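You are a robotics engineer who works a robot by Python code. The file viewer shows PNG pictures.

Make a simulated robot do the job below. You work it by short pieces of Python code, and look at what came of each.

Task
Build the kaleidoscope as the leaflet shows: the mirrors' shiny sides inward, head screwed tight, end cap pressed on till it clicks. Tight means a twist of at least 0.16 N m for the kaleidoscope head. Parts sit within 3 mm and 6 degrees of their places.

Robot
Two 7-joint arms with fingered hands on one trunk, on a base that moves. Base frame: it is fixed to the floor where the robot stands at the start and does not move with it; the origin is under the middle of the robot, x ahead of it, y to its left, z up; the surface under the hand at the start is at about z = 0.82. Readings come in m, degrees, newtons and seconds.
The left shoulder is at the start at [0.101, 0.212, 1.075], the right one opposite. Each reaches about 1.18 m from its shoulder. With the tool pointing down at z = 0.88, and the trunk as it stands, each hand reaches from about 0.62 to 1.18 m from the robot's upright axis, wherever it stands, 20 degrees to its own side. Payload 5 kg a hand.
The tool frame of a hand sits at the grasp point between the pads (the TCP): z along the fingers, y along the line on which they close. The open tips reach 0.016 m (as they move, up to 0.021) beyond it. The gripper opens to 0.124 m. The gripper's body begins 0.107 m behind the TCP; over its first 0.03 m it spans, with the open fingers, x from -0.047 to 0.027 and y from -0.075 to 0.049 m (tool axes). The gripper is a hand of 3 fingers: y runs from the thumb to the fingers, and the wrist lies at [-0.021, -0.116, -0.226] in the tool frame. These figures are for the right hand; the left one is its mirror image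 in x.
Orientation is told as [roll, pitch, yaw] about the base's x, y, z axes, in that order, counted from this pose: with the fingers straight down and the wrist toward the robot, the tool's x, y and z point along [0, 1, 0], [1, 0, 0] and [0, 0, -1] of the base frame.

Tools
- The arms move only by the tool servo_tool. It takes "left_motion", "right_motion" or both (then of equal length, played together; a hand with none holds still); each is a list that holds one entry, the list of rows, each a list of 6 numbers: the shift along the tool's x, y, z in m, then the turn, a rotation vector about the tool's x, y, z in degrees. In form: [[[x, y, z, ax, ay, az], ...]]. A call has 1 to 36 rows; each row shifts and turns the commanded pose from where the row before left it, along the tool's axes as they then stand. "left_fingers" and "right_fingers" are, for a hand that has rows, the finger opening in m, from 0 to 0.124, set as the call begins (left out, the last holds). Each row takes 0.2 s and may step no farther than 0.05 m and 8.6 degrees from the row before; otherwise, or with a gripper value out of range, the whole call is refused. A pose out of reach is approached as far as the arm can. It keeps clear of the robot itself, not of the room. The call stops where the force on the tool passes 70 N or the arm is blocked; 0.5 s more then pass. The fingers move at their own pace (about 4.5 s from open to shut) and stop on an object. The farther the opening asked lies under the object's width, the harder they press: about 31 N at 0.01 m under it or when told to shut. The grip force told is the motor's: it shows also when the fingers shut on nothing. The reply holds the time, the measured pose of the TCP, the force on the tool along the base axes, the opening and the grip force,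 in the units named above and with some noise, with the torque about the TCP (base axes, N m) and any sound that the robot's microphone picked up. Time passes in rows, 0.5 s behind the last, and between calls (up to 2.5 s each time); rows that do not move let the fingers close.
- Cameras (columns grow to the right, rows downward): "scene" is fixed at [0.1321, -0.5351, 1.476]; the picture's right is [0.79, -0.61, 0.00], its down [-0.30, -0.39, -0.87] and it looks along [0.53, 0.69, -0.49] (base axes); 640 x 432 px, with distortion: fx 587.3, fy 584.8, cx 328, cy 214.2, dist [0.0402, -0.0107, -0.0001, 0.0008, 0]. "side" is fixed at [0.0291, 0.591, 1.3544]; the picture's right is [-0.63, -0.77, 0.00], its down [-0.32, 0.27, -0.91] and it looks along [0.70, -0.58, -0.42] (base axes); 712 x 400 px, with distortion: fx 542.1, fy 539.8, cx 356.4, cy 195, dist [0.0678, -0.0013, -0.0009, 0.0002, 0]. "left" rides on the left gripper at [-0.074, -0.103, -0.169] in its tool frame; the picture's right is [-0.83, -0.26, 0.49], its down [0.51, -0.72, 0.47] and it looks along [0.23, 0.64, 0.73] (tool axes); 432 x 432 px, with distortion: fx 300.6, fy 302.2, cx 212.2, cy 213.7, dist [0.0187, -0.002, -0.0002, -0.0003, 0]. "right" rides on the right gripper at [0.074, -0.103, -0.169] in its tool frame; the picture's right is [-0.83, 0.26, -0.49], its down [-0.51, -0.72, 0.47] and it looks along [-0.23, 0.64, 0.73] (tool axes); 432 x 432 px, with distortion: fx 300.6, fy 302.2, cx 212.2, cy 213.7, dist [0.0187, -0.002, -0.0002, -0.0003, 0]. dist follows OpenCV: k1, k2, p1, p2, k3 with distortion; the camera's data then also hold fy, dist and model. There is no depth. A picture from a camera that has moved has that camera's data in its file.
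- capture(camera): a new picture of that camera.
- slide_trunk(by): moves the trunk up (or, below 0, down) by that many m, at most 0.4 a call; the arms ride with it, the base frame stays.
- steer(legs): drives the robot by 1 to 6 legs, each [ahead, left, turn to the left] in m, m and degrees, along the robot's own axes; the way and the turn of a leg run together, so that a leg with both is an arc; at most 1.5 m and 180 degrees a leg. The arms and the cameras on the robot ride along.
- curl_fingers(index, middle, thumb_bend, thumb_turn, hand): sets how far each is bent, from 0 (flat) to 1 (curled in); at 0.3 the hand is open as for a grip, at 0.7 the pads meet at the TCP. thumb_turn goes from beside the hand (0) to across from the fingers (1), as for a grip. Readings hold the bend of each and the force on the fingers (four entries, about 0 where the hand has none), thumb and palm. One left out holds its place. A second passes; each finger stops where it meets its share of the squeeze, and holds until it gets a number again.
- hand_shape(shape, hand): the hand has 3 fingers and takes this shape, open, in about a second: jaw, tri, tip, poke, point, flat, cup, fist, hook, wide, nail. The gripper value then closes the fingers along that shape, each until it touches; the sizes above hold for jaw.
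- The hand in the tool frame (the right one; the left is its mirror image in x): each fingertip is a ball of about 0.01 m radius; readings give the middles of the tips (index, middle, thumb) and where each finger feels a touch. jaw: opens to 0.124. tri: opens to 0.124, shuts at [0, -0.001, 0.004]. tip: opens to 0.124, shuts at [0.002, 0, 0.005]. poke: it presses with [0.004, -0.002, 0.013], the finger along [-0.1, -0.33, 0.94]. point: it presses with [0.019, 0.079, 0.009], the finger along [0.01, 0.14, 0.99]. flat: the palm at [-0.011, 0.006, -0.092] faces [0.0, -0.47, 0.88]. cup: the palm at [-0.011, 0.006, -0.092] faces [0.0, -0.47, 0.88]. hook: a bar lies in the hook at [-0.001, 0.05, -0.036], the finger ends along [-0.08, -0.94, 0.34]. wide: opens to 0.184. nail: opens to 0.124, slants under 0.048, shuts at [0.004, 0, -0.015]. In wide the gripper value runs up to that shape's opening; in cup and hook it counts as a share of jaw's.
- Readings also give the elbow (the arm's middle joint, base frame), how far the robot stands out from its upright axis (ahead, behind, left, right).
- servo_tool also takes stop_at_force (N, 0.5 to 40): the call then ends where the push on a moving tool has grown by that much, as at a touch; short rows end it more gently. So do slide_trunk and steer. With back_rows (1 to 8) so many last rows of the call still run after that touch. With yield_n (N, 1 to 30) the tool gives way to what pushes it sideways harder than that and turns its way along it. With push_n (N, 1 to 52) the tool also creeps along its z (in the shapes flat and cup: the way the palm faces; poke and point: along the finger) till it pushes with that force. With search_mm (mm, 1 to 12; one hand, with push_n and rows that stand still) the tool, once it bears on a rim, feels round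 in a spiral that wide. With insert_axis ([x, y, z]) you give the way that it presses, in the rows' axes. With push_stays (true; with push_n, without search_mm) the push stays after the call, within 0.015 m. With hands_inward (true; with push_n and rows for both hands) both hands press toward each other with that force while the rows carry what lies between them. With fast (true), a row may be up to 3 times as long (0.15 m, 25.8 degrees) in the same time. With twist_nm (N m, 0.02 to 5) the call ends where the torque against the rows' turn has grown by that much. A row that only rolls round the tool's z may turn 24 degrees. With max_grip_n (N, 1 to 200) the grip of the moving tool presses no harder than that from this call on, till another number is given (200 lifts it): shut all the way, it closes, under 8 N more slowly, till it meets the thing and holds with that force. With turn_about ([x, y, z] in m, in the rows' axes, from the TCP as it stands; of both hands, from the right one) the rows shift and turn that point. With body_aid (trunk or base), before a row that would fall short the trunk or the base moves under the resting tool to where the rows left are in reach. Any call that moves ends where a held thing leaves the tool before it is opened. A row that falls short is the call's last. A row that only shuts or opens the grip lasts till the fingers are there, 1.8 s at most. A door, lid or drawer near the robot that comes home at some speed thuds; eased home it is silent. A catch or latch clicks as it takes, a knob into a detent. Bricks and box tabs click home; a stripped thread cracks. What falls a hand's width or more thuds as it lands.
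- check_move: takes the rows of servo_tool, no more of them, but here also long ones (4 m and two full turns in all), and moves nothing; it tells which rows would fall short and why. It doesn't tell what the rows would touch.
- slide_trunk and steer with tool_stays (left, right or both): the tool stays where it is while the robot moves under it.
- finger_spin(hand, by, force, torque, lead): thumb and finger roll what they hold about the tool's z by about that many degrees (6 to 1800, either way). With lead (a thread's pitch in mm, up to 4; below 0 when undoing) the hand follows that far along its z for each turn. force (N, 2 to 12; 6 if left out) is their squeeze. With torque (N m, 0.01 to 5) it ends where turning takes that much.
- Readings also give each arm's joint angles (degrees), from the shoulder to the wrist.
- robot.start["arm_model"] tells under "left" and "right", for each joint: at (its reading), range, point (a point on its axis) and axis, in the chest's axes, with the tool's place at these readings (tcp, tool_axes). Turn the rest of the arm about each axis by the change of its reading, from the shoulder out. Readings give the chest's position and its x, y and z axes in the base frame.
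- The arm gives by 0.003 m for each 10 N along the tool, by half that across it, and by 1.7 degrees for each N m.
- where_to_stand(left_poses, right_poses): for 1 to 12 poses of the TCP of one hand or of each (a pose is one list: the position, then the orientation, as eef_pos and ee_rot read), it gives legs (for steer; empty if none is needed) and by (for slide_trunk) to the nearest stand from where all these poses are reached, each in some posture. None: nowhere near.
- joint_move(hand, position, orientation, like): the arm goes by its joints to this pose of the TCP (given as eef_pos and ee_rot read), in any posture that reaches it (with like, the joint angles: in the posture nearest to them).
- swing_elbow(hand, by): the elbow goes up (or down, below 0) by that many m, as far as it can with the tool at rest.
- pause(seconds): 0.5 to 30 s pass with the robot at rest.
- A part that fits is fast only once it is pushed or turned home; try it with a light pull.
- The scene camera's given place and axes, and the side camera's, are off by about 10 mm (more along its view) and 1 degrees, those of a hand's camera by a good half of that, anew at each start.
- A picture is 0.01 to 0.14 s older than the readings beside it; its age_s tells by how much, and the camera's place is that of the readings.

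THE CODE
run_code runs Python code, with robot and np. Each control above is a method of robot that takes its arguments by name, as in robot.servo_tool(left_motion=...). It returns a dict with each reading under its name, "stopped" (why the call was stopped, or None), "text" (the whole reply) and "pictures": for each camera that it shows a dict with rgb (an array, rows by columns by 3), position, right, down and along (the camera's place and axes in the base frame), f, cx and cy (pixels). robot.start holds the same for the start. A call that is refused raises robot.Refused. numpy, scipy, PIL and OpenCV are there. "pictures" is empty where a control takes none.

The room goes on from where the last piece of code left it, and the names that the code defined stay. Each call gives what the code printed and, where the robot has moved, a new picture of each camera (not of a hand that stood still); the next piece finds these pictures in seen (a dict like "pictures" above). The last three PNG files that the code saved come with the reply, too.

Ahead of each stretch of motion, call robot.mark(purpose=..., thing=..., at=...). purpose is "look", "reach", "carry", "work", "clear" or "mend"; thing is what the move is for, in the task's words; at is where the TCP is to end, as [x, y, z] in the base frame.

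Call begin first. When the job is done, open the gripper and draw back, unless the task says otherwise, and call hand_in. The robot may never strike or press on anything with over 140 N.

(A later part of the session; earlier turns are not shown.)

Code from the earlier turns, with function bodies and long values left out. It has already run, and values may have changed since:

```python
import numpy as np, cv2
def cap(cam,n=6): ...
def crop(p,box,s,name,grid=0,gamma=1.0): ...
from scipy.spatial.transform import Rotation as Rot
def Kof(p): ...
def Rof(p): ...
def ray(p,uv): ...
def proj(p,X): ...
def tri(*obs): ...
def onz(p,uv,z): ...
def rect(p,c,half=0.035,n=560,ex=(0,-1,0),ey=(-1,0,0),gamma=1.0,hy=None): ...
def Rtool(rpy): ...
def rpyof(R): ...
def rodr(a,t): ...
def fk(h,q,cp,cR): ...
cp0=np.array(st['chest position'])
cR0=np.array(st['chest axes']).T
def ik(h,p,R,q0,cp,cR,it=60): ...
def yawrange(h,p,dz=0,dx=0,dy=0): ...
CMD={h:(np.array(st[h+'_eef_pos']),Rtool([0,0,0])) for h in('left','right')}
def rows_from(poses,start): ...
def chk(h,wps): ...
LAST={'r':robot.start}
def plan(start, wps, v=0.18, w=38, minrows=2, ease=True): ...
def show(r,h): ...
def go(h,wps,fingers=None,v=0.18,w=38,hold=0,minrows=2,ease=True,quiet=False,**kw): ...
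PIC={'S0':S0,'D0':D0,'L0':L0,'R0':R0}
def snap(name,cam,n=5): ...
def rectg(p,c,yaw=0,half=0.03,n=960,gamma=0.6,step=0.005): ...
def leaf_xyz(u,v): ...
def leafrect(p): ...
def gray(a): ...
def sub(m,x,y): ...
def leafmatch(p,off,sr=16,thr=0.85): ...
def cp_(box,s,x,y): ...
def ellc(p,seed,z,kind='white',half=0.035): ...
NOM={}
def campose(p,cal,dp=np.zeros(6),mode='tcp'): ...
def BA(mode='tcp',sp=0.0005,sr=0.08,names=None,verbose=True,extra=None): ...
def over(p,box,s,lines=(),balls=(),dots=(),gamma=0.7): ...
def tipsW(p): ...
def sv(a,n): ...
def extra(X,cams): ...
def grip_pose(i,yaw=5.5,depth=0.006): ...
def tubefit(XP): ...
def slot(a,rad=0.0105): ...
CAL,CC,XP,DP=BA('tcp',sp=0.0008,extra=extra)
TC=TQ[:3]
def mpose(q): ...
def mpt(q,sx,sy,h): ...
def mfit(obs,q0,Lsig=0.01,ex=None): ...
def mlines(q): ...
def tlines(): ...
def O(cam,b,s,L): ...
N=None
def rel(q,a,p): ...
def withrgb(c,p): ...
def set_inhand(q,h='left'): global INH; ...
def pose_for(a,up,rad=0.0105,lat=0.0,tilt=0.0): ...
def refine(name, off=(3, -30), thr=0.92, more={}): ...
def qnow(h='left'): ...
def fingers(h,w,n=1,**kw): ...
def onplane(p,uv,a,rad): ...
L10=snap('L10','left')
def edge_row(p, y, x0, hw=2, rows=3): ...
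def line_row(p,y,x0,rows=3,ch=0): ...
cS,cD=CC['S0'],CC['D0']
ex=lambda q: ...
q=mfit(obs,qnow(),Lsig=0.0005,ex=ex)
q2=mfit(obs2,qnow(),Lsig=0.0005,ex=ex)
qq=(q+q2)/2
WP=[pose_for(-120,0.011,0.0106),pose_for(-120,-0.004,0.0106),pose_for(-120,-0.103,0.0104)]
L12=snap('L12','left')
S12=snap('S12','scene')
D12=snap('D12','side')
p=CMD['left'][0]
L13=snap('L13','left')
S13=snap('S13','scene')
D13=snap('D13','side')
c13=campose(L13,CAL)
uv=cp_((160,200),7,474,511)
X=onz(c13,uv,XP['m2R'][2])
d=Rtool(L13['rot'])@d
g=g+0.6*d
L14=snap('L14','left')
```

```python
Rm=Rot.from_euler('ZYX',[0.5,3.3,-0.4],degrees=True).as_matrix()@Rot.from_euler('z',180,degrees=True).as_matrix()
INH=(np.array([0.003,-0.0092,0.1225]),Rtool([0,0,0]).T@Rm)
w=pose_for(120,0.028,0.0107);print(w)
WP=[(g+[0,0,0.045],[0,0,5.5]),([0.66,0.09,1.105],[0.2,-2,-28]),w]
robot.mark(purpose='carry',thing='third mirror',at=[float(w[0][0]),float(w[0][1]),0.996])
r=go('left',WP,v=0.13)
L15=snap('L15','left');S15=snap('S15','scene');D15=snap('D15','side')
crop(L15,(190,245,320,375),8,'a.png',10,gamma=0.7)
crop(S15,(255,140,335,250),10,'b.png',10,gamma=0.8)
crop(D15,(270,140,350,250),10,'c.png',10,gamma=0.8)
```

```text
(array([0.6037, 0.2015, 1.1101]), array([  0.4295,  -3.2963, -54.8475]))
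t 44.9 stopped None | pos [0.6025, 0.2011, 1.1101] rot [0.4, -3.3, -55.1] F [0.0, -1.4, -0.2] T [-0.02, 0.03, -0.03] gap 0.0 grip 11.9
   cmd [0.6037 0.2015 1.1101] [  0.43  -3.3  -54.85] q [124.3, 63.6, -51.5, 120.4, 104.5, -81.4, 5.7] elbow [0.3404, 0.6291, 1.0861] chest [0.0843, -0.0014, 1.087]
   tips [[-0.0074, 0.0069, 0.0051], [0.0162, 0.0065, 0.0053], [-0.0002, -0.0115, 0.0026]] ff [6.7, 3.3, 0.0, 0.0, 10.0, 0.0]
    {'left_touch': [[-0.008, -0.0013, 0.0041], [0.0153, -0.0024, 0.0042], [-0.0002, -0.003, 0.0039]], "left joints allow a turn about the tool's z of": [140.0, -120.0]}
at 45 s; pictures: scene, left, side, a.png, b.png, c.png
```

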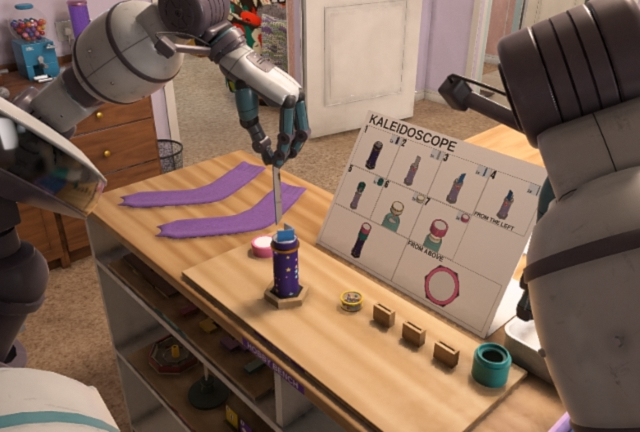

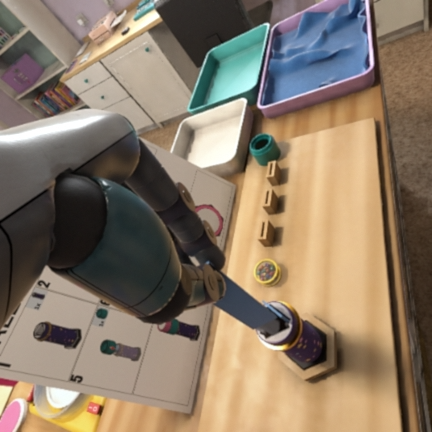

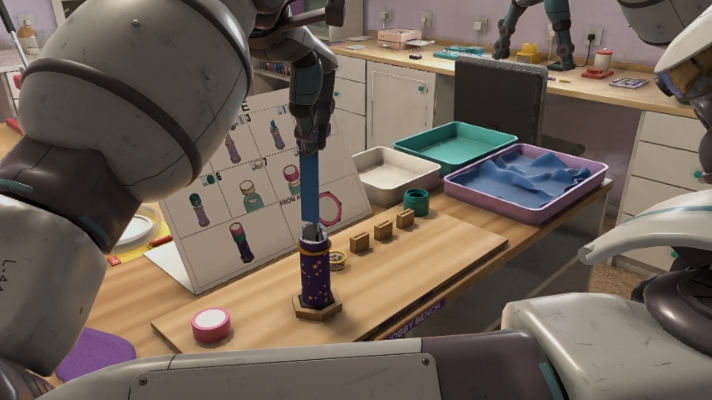

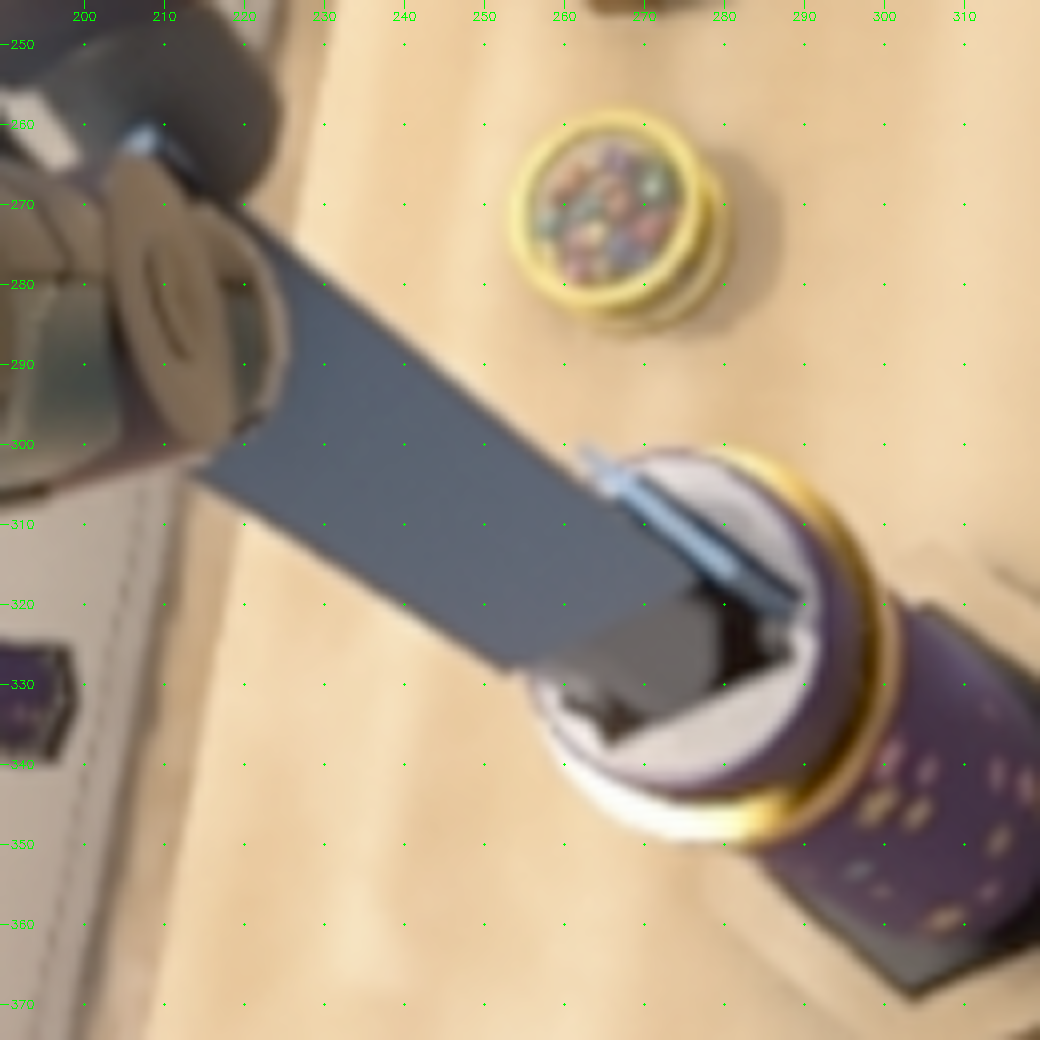

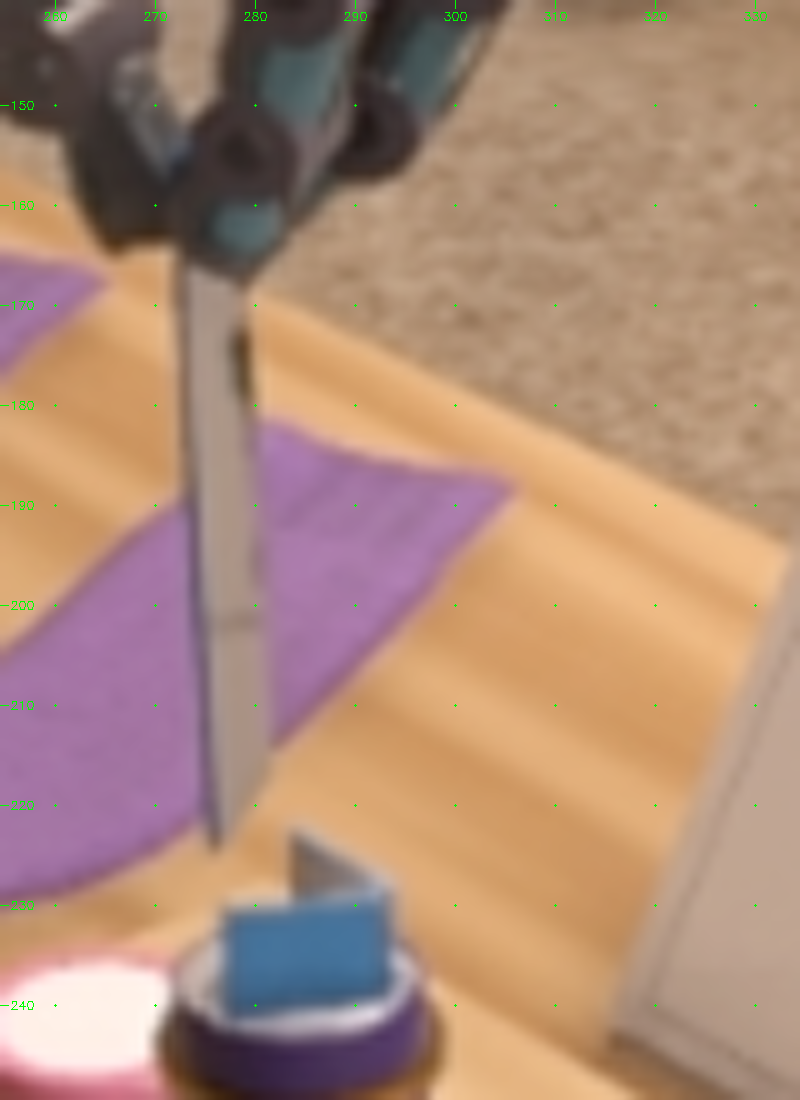

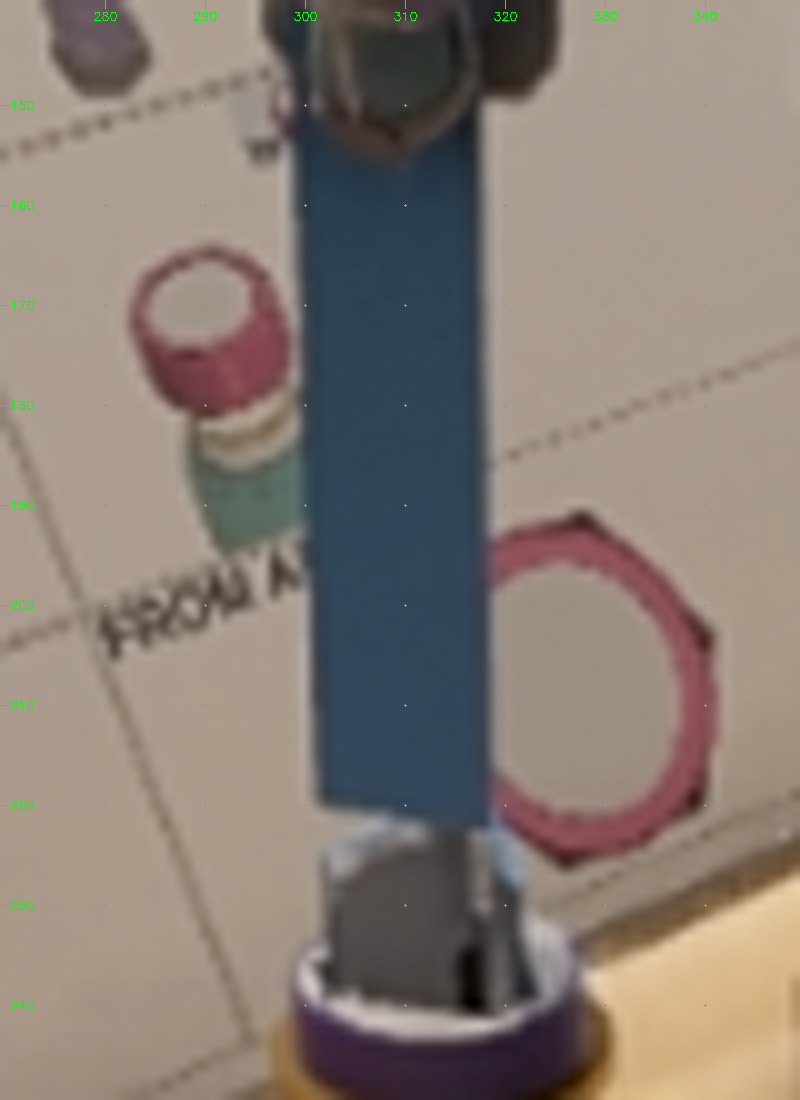

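```python
def shift(p0,p1,box):
    a=cv2.cvtColor(p0['f32'].astype(np.float32),cv2.COLOR_RGB2GRAY);b=cv2.cvtColor(p1['f32'].astype(np.float32),cv2.COLOR_RGB2GRAY)
    W=np.array([[1,0,box[0]],[0,1,box[1]]],np.float32)
    cc,W=cv2.findTransformECC(a[box[1]:box[3],box[0]:box[2]].copy(),b,W,cv2.MOTION_TRANSLATION,(3,100,1e-6),None,3);return W[:,2]-box[:2],round(cc,3)
print('tube shift S',shift(PIC['S0'],S15,(268,243,302,260)),'D',shift(PIC['D0'],D15,(294,244,333,260)))
obs=[(cD,edge_row(D15,y,x),0.5,-1,N) for y,x in((160,299),(209,300.8),(216,301))]+[(cD,edge_row(D15,y,x),0,1,N) for y,x in((158,317.6),(175,318),(205,318.4),(212,318.6))]
obs+=[(cS,line_row(S15,y,x),0.4,1,N) for y,x in((170,272.5),(184,273.4),(200,274.3),(214,275.2))]
print([np.round(o[1],2) for o in obs])
obs+=O(cS,(255,140),10,[(260,500,-1,-1,N),(272,700,-1,-1,N),(216,853,0,1,0)])+O(cD,(270,140),10,[(317,805,1,-1,0),(492,830,1,1,0)])
ex=lambda q:[(q[5]-(125.4))/1.0]
q=mfit(obs,qnow(),Lsig=0.0005,ex=ex);rel(q,120,L15)
c15=campose(L15,CAL)
sv(over(c15,(190,245,320,375),8,mlines(q)+tlines()),'a.png')
sv(np.hstack([over(withrgb(cS,S15),(260,160,310,260),10,mlines(q)+tlines()),over(withrgb(cD,D15),(285,160,335,260),10,mlines(q)+tlines())]),'c.png')
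```

```text
tube shift S (array([ 0.0124, -0.0418]), 0.998) D (array([-0.0186,  0.1174]), 0.997)
[array([298.92, 160.  ]), array([300.7, 209. ]), array([301.01, 216.  ]), array([317.79, 158.  ]), array([317.98, 175.  ]), array([318.61, 205.  ]), array([318.63, 212.  ]), array([273.02, 170.  ]), array([273.45, 184.  ]), array([274.14, 200.  ]), array([275.07, 214.  ])]
mirror [  0.6072   0.2053   0.9887  -1.1486   0.0422 126.1092   0.129 ] res [-2.4 -1.3 -0.9  0.6  0.3  1.   0.7  0.9 -0.4 -1.  -0.2 -0.2  0.9 -0.3 -0.6  0.1  0.3 -0.5  0.2  0.   0.7]
  sd [0.0004 0.0003 0.0007 0.3023 0.398  0.8148 0.0005]
bottom (radial, lateral, up) mm [ 9.7 -1.2 29.4] top [  9.7   1.4 158.4] yaw err 0.4
in tool: bottom [ 0.0055 -0.0077  0.1212] top [ 0.0038 -0.0003 -0.0076]
at 45 s; pictures: a.png, c.png
```

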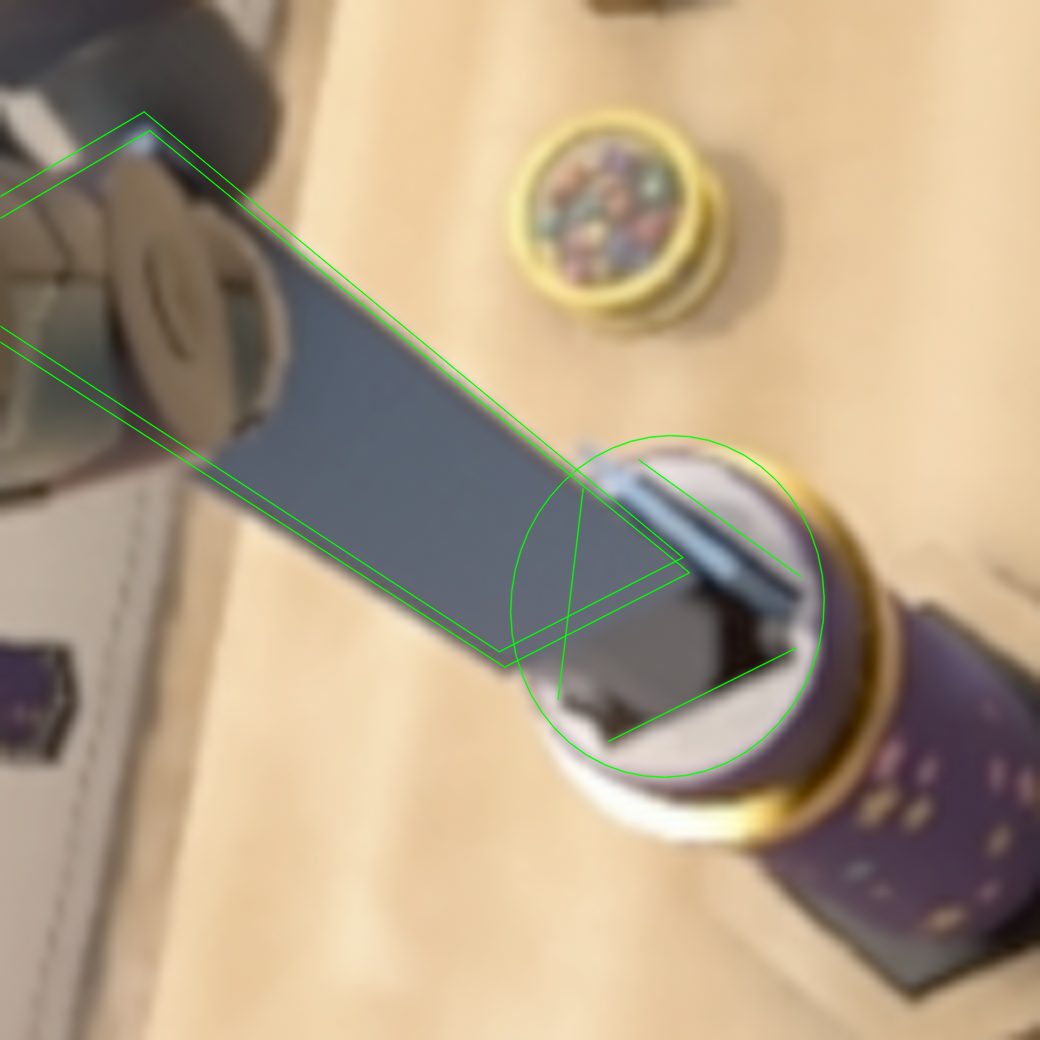

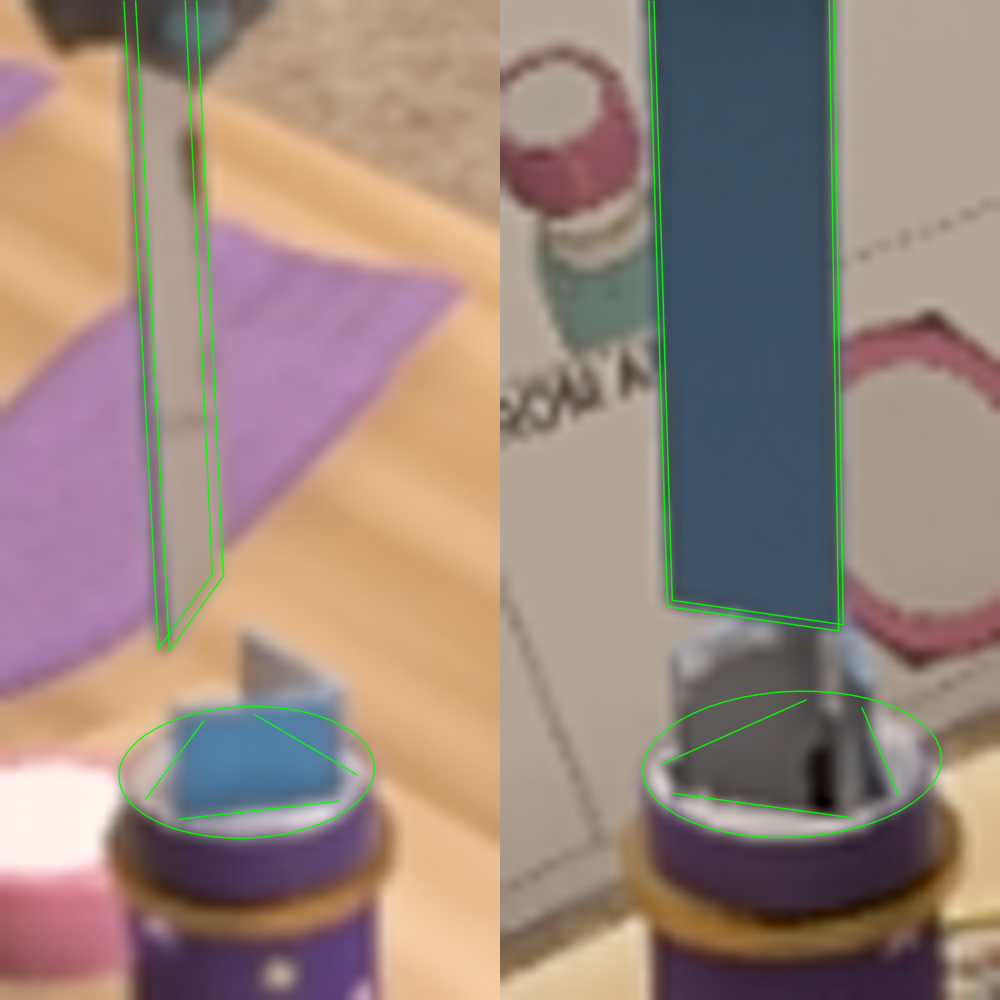

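```python
q[3]=-0.85;set_inhand(q)
WP=[pose_for(120,0.021,0.0108),pose_for(120,-0.004,0.0107),pose_for(120,-0.086,0.0105)];print(WP)
r=go('left',WP,v=0.025,stop_at_force=3.5)
L16=snap('L16','left');S16=snap('S16','scene');D16=snap('D16','side')
crop(L16,(160,220,320,380),6,'a.png',gamma=0.7)
sv(np.hstack([over(withrgb(CC['S0'],S16),(255,170,315,270),10),over(withrgb(CC['D0'],D16),(280,170,340,270),10)]),'c.png')
print('tube shift S',shift(PIC['S0'],S16,(268,243,302,260)))
```

```text
[(array([0.6036, 0.2027, 1.1018]), array([ -0.4225,  -3.268 , -55.2319])), (array([0.6036, 0.2026, 1.0768]), array([ -0.4225,  -3.268 , -55.2319])), (array([0.6037, 0.2025, 0.9948]), array([ -0.4225,  -3.268 , -55.2319]))]
t 50.4 stopped None | pos [0.6018, 0.2016, 0.994] rot [-0.3, -3.4, -55.4] F [1.2, 1.0, 0.5] T [-0.01, -0.02, 0.02] gap 0.0 grip 12.0
   cmd [0.6037 0.2025 0.9948] [ -0.42  -3.27 -55.23] q [112.7, 69.1, -54.5, 126.5, 98.4, -70.5, 2.3] elbow [0.2962, 0.6519, 1.0503] chest [0.0856, 0.0001, 1.0884]
   tips [[-0.0074, 0.0069, 0.0051], [0.0162, 0.0065, 0.0053], [-0.0002, -0.0115, 0.0026]] ff [6.5, 3.6, 0.1, 0.0, 10.1, 0.1]
    {'left_touch': [[-0.0077, -0.0009, 0.0045], [0.0149, -0.0024, 0.0046], [-0.0004, -0.0032, 0.0033]], "left joints allow a turn about the tool's z of": [180.0, -160.0]}
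tube shift S (array([-0.0603, -0.2566]), 0.991)
at 50 s; pictures: scene, left, side, a.png, c.png
```

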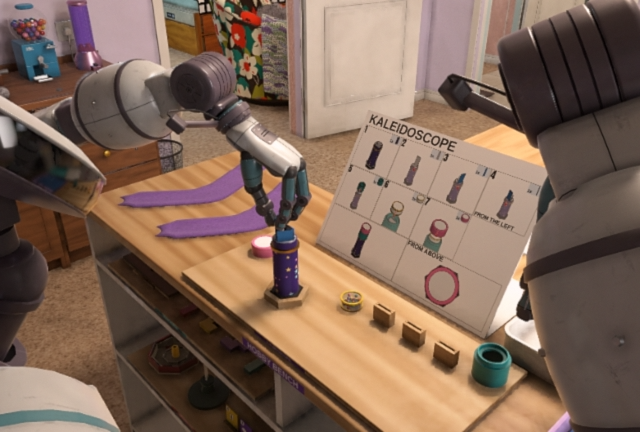

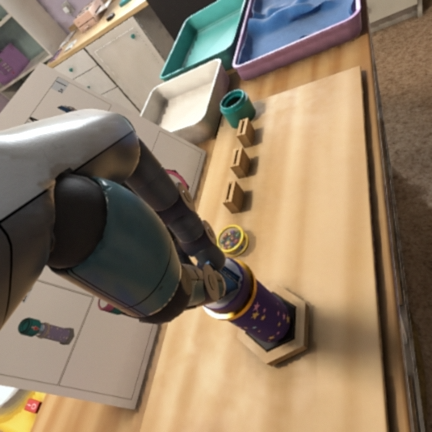

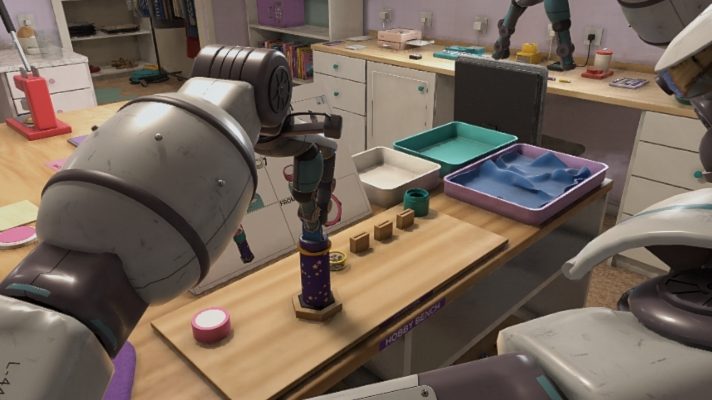

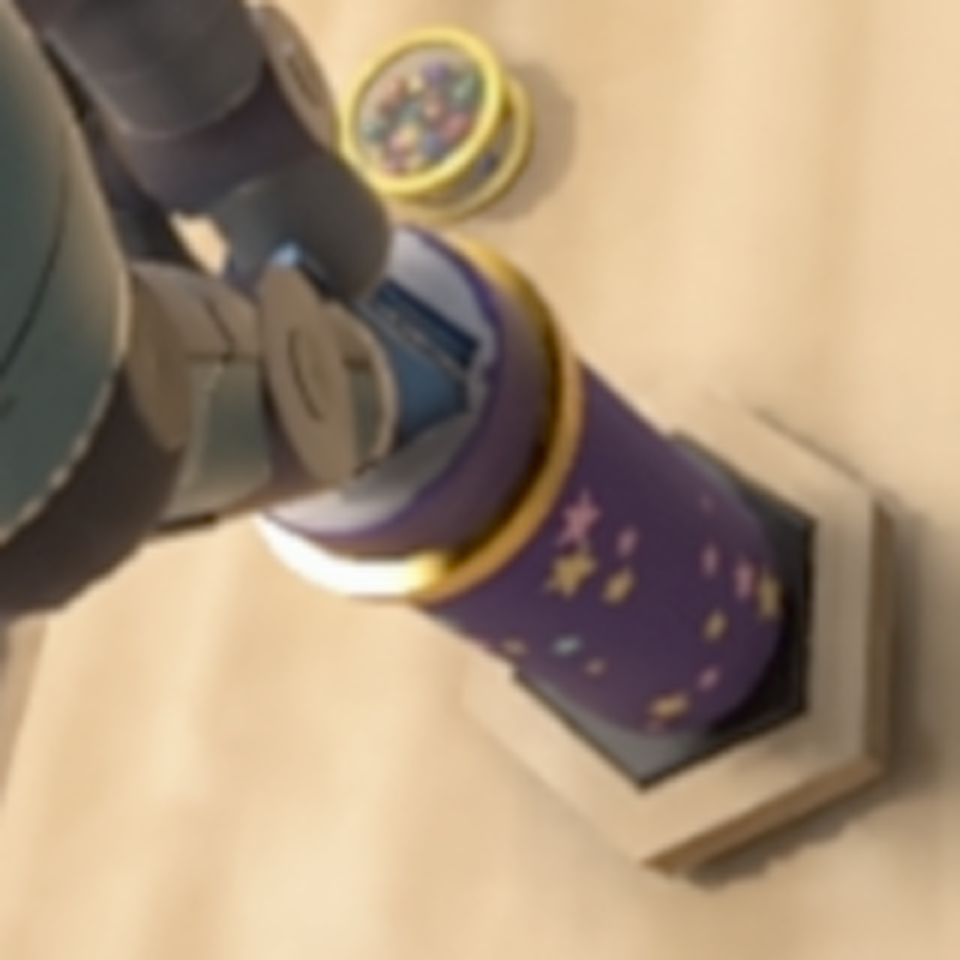

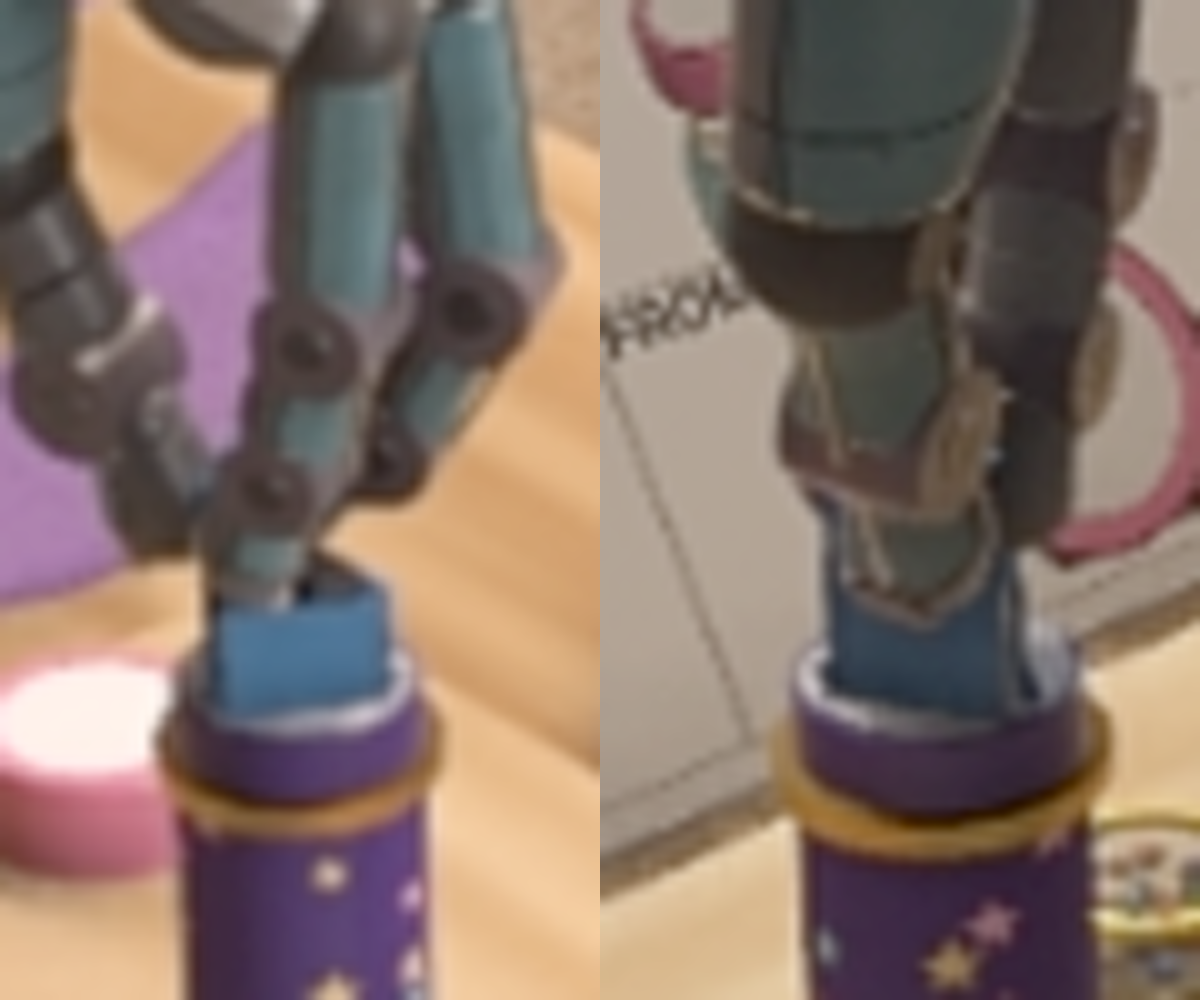

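```python
p=CMD['left'][0]
robot.mark(purpose='clear',thing='third mirror',at=[float(p[0]),float(p[1]),1.02])
r=fingers('left',0.016)
S17=snap('S17','scene');D17=snap('D17','side')
sv(np.hstack([over(withrgb(CC['S0'],S17),(255,190,315,270),10),over(withrgb(CC['D0'],D17),(280,190,340,270),10)]),'c.png')
def circ(c,r,z=None,n=60):
    th=np.linspace(0,2*np.pi,n);return np.c_[c[0]+r*np.cos(th),c[1]+r*np.sin(th),np.full(n,c[2] if z is None else z)]
c14=refine('L14');c10=campose(L10,CAL)
H=XP['head']
ln=[circ(H,0.0245,0.877),circ(H,0.0215,0.877),circ(H,0.0275,0.870),circ(H,0.0275,0.833)]
sv(np.hstack([over(c14,(322,170,412,265),7,ln),over(c14,(322,170,412,265),7)]),'a.png')
sv(np.hstack([over(CC['S0'],(465,335,520,395),11,ln),over(c10,(262,210,350,304),7,ln)[:660][:, :616].tolist() and cv2.resize(over(c10,(262,210,350,304),7,ln),(616,660))]),'b.png')
```

```text
t 51.9 stopped None | pos [0.6017, 0.2016, 0.9941] rot [-0.3, -3.4, -55.4] F [-0.2, -0.2, -0.2] T [-0.03, -0.01, -0.02] gap 0.0157 grip 0.1
   cmd [0.6037 0.2025 0.9948] [ -0.42  -3.27 -55.23] q [112.7, 69.1, -54.5, 126.5, 98.4, -70.5, 2.3] elbow [0.2962, 0.6519, 1.0503] chest [0.0856, 0.0001, 1.0884]
   tips [[-0.0082, 0.0177, 0.0052], [0.0159, 0.0182, 0.0041], [0.0001, -0.0192, 0.0034]] ff [0.1, 0.0, 0.0, 0.0, 0.0, 0.0]
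    {'left_mean force': [-0.09, 0.13, -0.06], 'right_mean force': [0.01, 0.01, -0.05], "left joints allow a turn about the tool's z of": [180.0, -160.0]}
L14 4 dp [ 1.21 -0.87 -0.04] [ 0.02  0.01 -0.06] max res 1.5
at 52 s; pictures: scene, left, side, c.png, a.png, b.png
```

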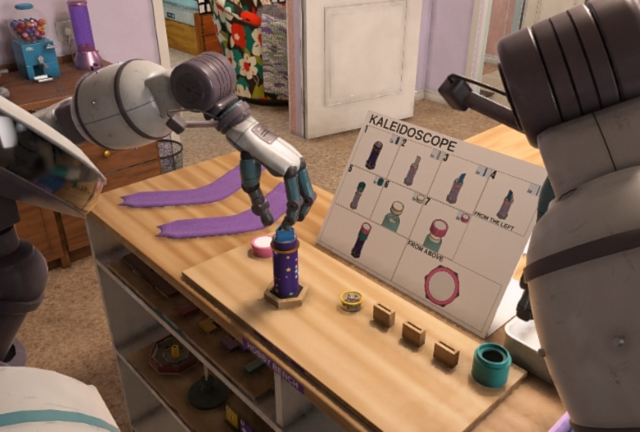

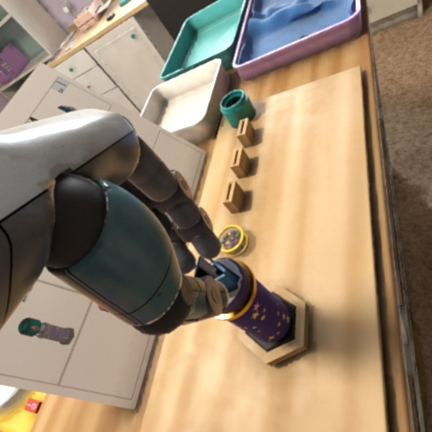

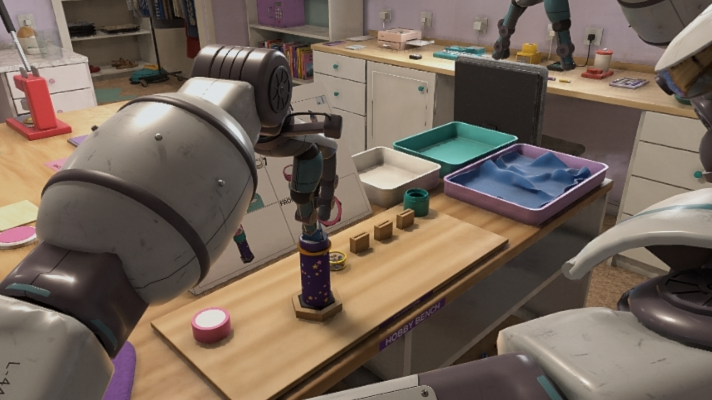

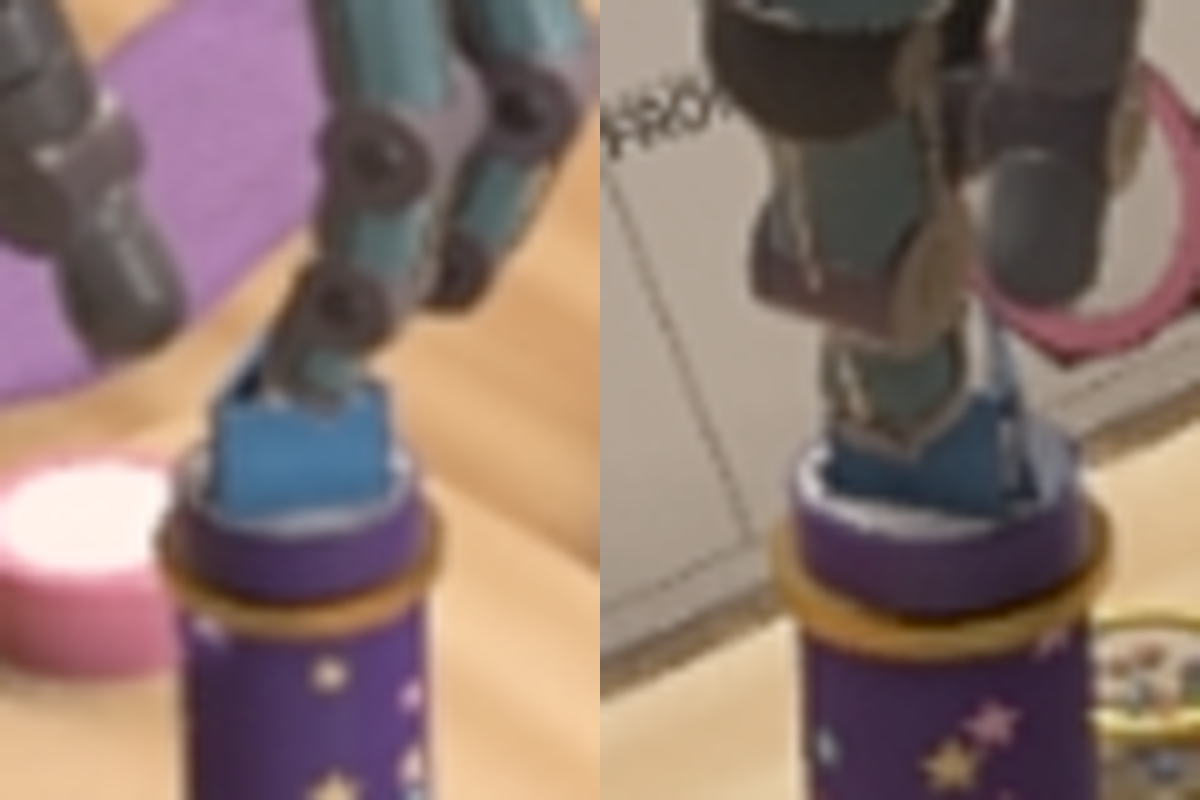

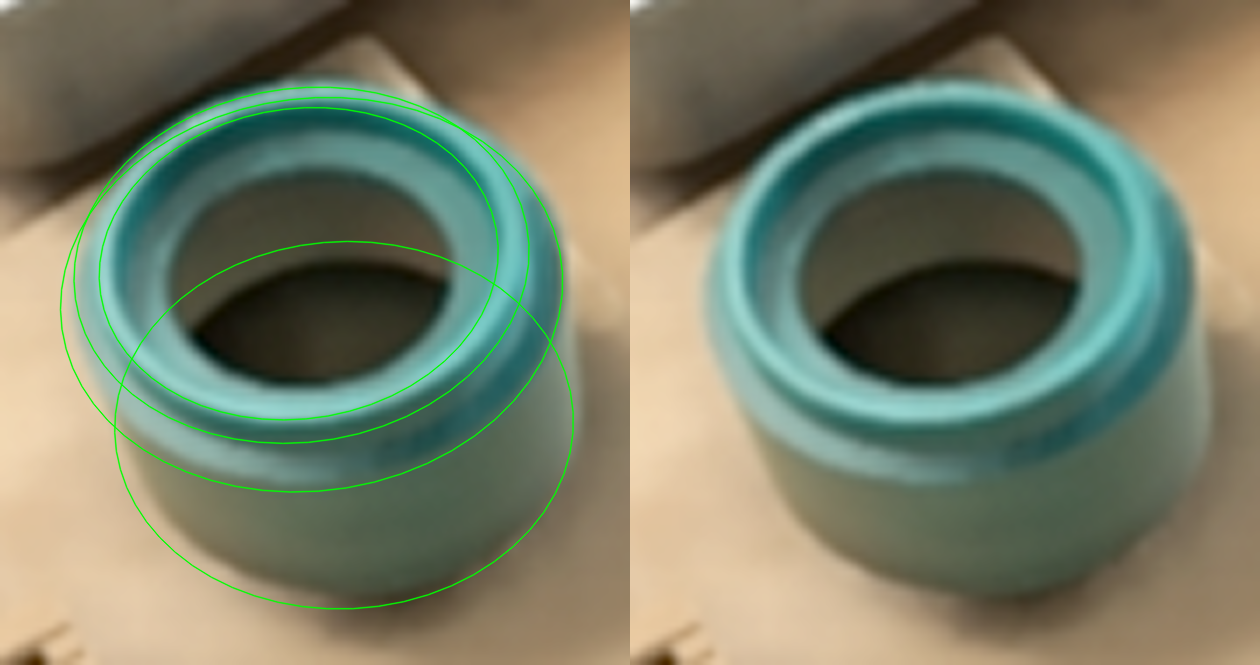

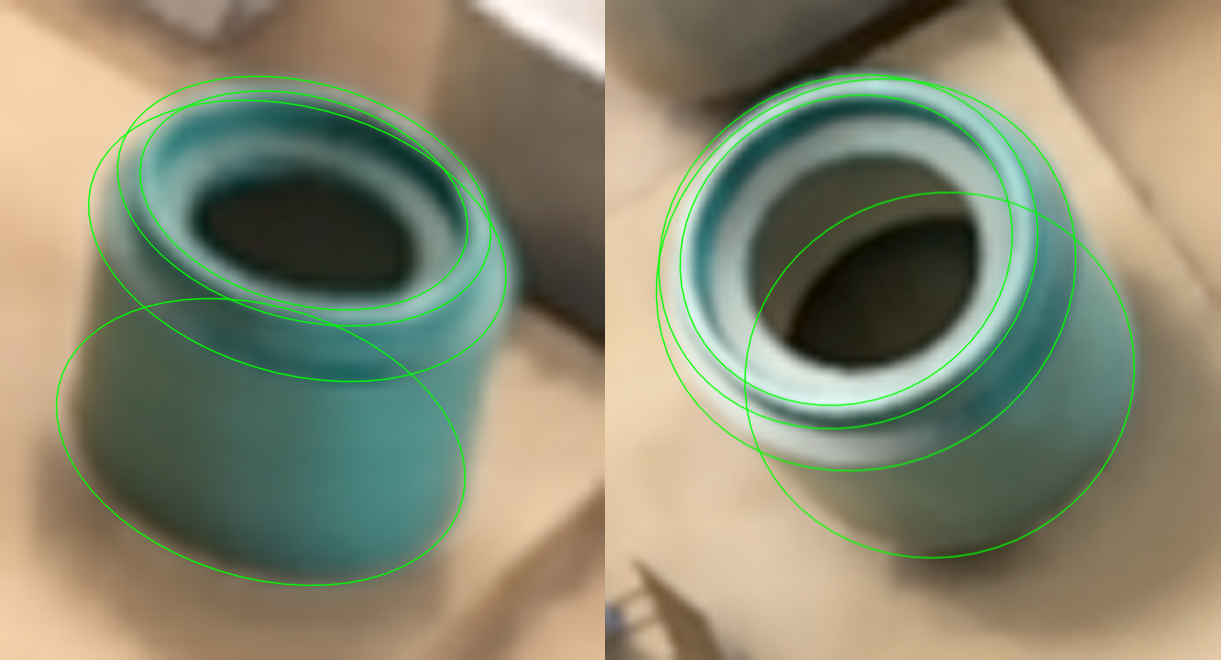

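```python
for uv in((309,171),(330,170),(380,148)): print(onz(c14,uv,0.875))
print(tri((c14,(312,171)),(c10,(257,207.5))))
HC=np.array([0.7497,-0.1546,0.834])
def go2(wl,wr,fl=None,fr=None,v=0.18,w=38,check=False,**kw):
    pl=plan(CMD['left'],wl,v,w);pr=plan(CMD['right'],wr,v,w);n=max(len(pl),len(pr))
    pl=plan(CMD['left'],wl,v,w,minrows=n);pr=plan(CMD['right'],wr,v,w,minrows=n);assert len(pl)==len(pr)
    a=dict(left_motion=[rows_from(pl,CMD['left'])],right_motion=[rows_from(pr,CMD['right'])])
    if check: print(n,robot.check_move(**a)['text']);return
    if fl is not None:a['left_fingers']=fl
    if fr is not None:a['right_fingers']=fr
    r=robot.servo_tool(**a,**kw);LAST['r']=r
    for h,ps in(('left',pl),('right',pr)):
        CMD[h]=(np.array(r[h+'_eef_pos']),Rtool(r[h+'_ee_rot'])) if r['stopped'] else ps[-1];show(r,h)
    return r
LP=([0.66,0.41,0.97],[0,0,-55])
def chk2(wr,lp=LP):
    pr=[(np.array(p,float),Rtool(r)) for p,r in wr];pl=[(np.array(lp[0]),Rtool(lp[1]))]*len(pr)
    print(robot.check_move(left_motion=[rows_from(pl,CMD['left'])],right_motion=[rows_from(pr,CMD['right'])])['text'])
T=list(TC[:2])
for top in(75,):
    chk2([([0.75,-0.155,0.91],[0,0,35]),([0.75,-0.155,0.86],[0,0,35]),([0.74,-0.14,0.95],[0,0,38]),(T+[1.02],[0,0,top]),(T+[0.975],[0,0,top]),(T+[0.975],[0,0,0]),(T+[0.975],[0,0,-60]),(T+[0.975],[0,0,-75]),(T+[0.975],[0,0,-90]),(T+[0.975],[0,0,-105]),(T+[0.975],[0,0,-120])])
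```

```text
[ 0.8107 -0.1304  0.875 ]
[ 0.8001 -0.1475  0.875 ]
[ 0.7972 -0.1931  0.875 ]
(array([ 0.8065, -0.1328,  0.8767]), [0.0009, 0.0009])
every row is in reach
left fingertips at the last pose, as now bent (base frame): [[0.662, 0.39, 0.964], [0.682, 0.404, 0.964], [0.647, 0.425, 0.965]]
right fingertips at the last pose, as now bent (base frame): [[0.584, 0.13, 0.97], [0.562, 0.142, 0.969], [0.648, 0.259, 0.972]]
at 52 s; pictures: scene, side
```

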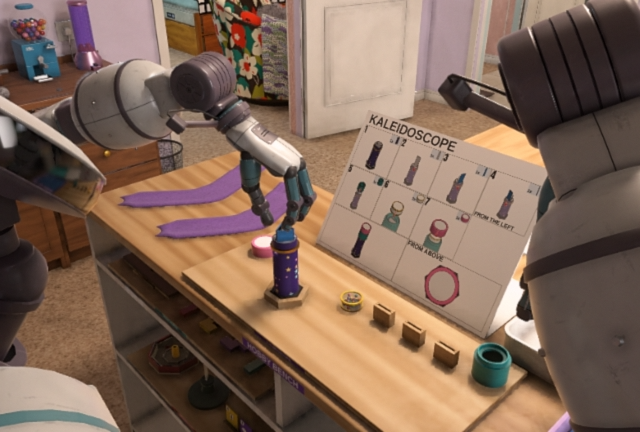

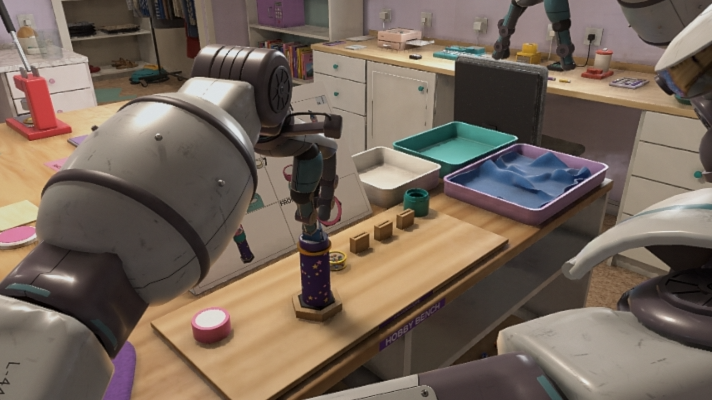

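```python
def chkp(h,wps):
    poses=plan(CMD[h],wps,0.2,40);k=max(1,int(np.ceil(len(poses)/35)));poses=poses[k-1::k]+[poses[-1]]
    print(robot.check_move(**{h+'_motion':[rows_from(poses,CMD[h])]})['text'].split('\n')[0:-1],[int(rpyof(R)[2]) for p,R in poses])
for top in(45,75):
    chkp('left',[([0.75,-0.155,0.92],[0,0,-85]),([0.75,-0.155,0.86],[0,0,-85]),([0.74,-0.14,0.95],[0,0,-80]),(T+[1.02],[0,0,top]),(T+[0.975],[0,0,top]),(T+[0.975],[0,0,-60]),(T+[0.975],[0,0,-225])])
q=LAST['r']['left_joint angles']
for ys in(range(-55,80,15),range(-55,-240,-15)):
    qq=q
    for y in ys:
        R=Rtool([0,0,y]);qq,ok=ik('left',np.array(T+[0.975]),R,qq,cp0,cR0);pp,RR,Pj,A=fk('left',qq,cp0,cR0)
        cam=pp+R@NOM['left'][0];a,b=Pj[4],Pj[5];t=np.clip((cam-a)@(b-a)/((b-a)@(b-a)),0,1)
        print(y,ok,qq.round(),'elbow',Pj[3].round(2),'cam-forearm',np.linalg.norm(cam-a-t*(b-a)).round(3),t.round(2))
print('holder',[onz(c14,uv,0.864) for uv in((331,259),(341,274),(295,279))],'purple tray',onz(CC['R0'],(142,241),0.88),onz(CC['R0'],(92,380),0.88))
```

```text
['every row is in reach'] [-63, -73, -80, -84, -85, -82, -72, -54, -31, -6, 17, 35, 44, 44, 36, 19, -2, -25, -48, -67, -85, -103, -121, -139, -157, -175, 166, 148, 135, 135]
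['every row is in reach'] [-63, -73, -80, -84, -85, -82, -73, -57, -35, -11, 14, 37, 57, 70, 75, 73, 64, 48, 28, 4, -19, -41, -61, -79, -97, -115, -133, -151, -169, 172, 154, 137, 135]
-55 True [113.  66. -56. 126.  96. -73.   4.] elbow [0.32 0.64 1.04] cam-forearm 0.112 1.0
-40 True [115.  67. -58. 130.  86. -75.  22.] elbow [0.32 0.64 1.05] cam-forearm 0.111 1.0
-25 True [117.  66. -60. 133.  78. -80.  41.] elbow [0.32 0.64 1.05] cam-forearm 0.112 1.0
-10 True [119.  64. -61. 135.  71. -89.  58.] elbow [0.34 0.63 1.06] cam-forearm 0.112 1.0
5 True [121.  60. -63. 136.  67. -99.  74.] elbow [0.37 0.61 1.06] cam-forearm 0.112 1.0
20 True [ 122.   56.  -65.  136.   65. -110.   89.] elbow [0.4  0.59 1.07] cam-forearm 0.112 1.0
35 True [ 132.   53.  -76.  134.   69. -115.  107.] elbow [0.42 0.57 1.11] cam-forearm 0.112 1.0
50 True [ 147.   50.  -93.  131.   78. -114.  125.] elbow [0.42 0.55 1.19] cam-forearm 0.112 1.0
65 True [ 153.   45. -101.  128.   86. -115.  140.] elbow [0.43 0.53 1.23] cam-forearm 0.112 1.0
-55 True [113.  66. -56. 126.  96. -73.   4.] elbow [0.32 0.64 1.04] cam-forearm 0.112 1.0
-70 True [112.  65. -56. 121. 105. -75. -14.] elbow [0.33 0.63 1.04] cam-forearm 0.107 0.9
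-85 True [112.  62. -55. 117. 112. -80. -29.] elbow [0.35 0.62 1.03] cam-forearm 0.095 0.81
-100 True [112.  58. -55. 112. 118. -87. -43.] elbow [0.38 0.6  1.02] cam-forearm 0.078 0.73
-115 True [112.  55. -55. 109. 122. -95. -55.] elbow [0.4  0.58 1.02] cam-forearm 0.057 0.68
-130 True [ 113.   51.  -56.  105.  125. -103.  -66.] elbow [0.42 0.56 1.02] cam-forearm 0.034 0.65
-145 True [ 114.   47.  -56.  103.  126. -111.  -76.] elbow [0.45 0.54 1.02] cam-forearm 0.014 0.63
-160 True [ 120.   46.  -66.  102.  129. -115.  -90.] elbow [0.46 0.53 1.05] cam-forearm 0.025 0.64
-175 True [ 133.   46.  -83.  101.  132. -115. -107.] elbow [0.46 0.53 1.12] cam-forearm 0.052 0.67
-190 True [ 144.   43.  -97.  102.  133. -115. -124.] elbow [0.46 0.51 1.18] cam-forearm 0.076 0.73
-205 True [ 153.   40. -109.  104.  131. -114. -141.] elbow [0.46 0.49 1.24] cam-forearm 0.095 0.8
-220 True [ 156.   38. -112.  107.  126. -115. -155.] elbow [0.46 0.48 1.26] cam-forearm 0.105 0.87
-235 True [ 158.   37. -114.  110.  120. -115. -168.] elbow [0.45 0.47 1.27] cam-forearm 0.11 0.94
holder [array([ 0.7215, -0.1119,  0.864 ]), array([ 0.7062, -0.1138,  0.864 ]), array([ 0.7167, -0.0768,  0.864 ])] purple tray [ 0.7695 -0.2771  0.88  ] [ 0.5631 -0.3024  0.88  ]
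at 52 s; pictures: scene, side
```

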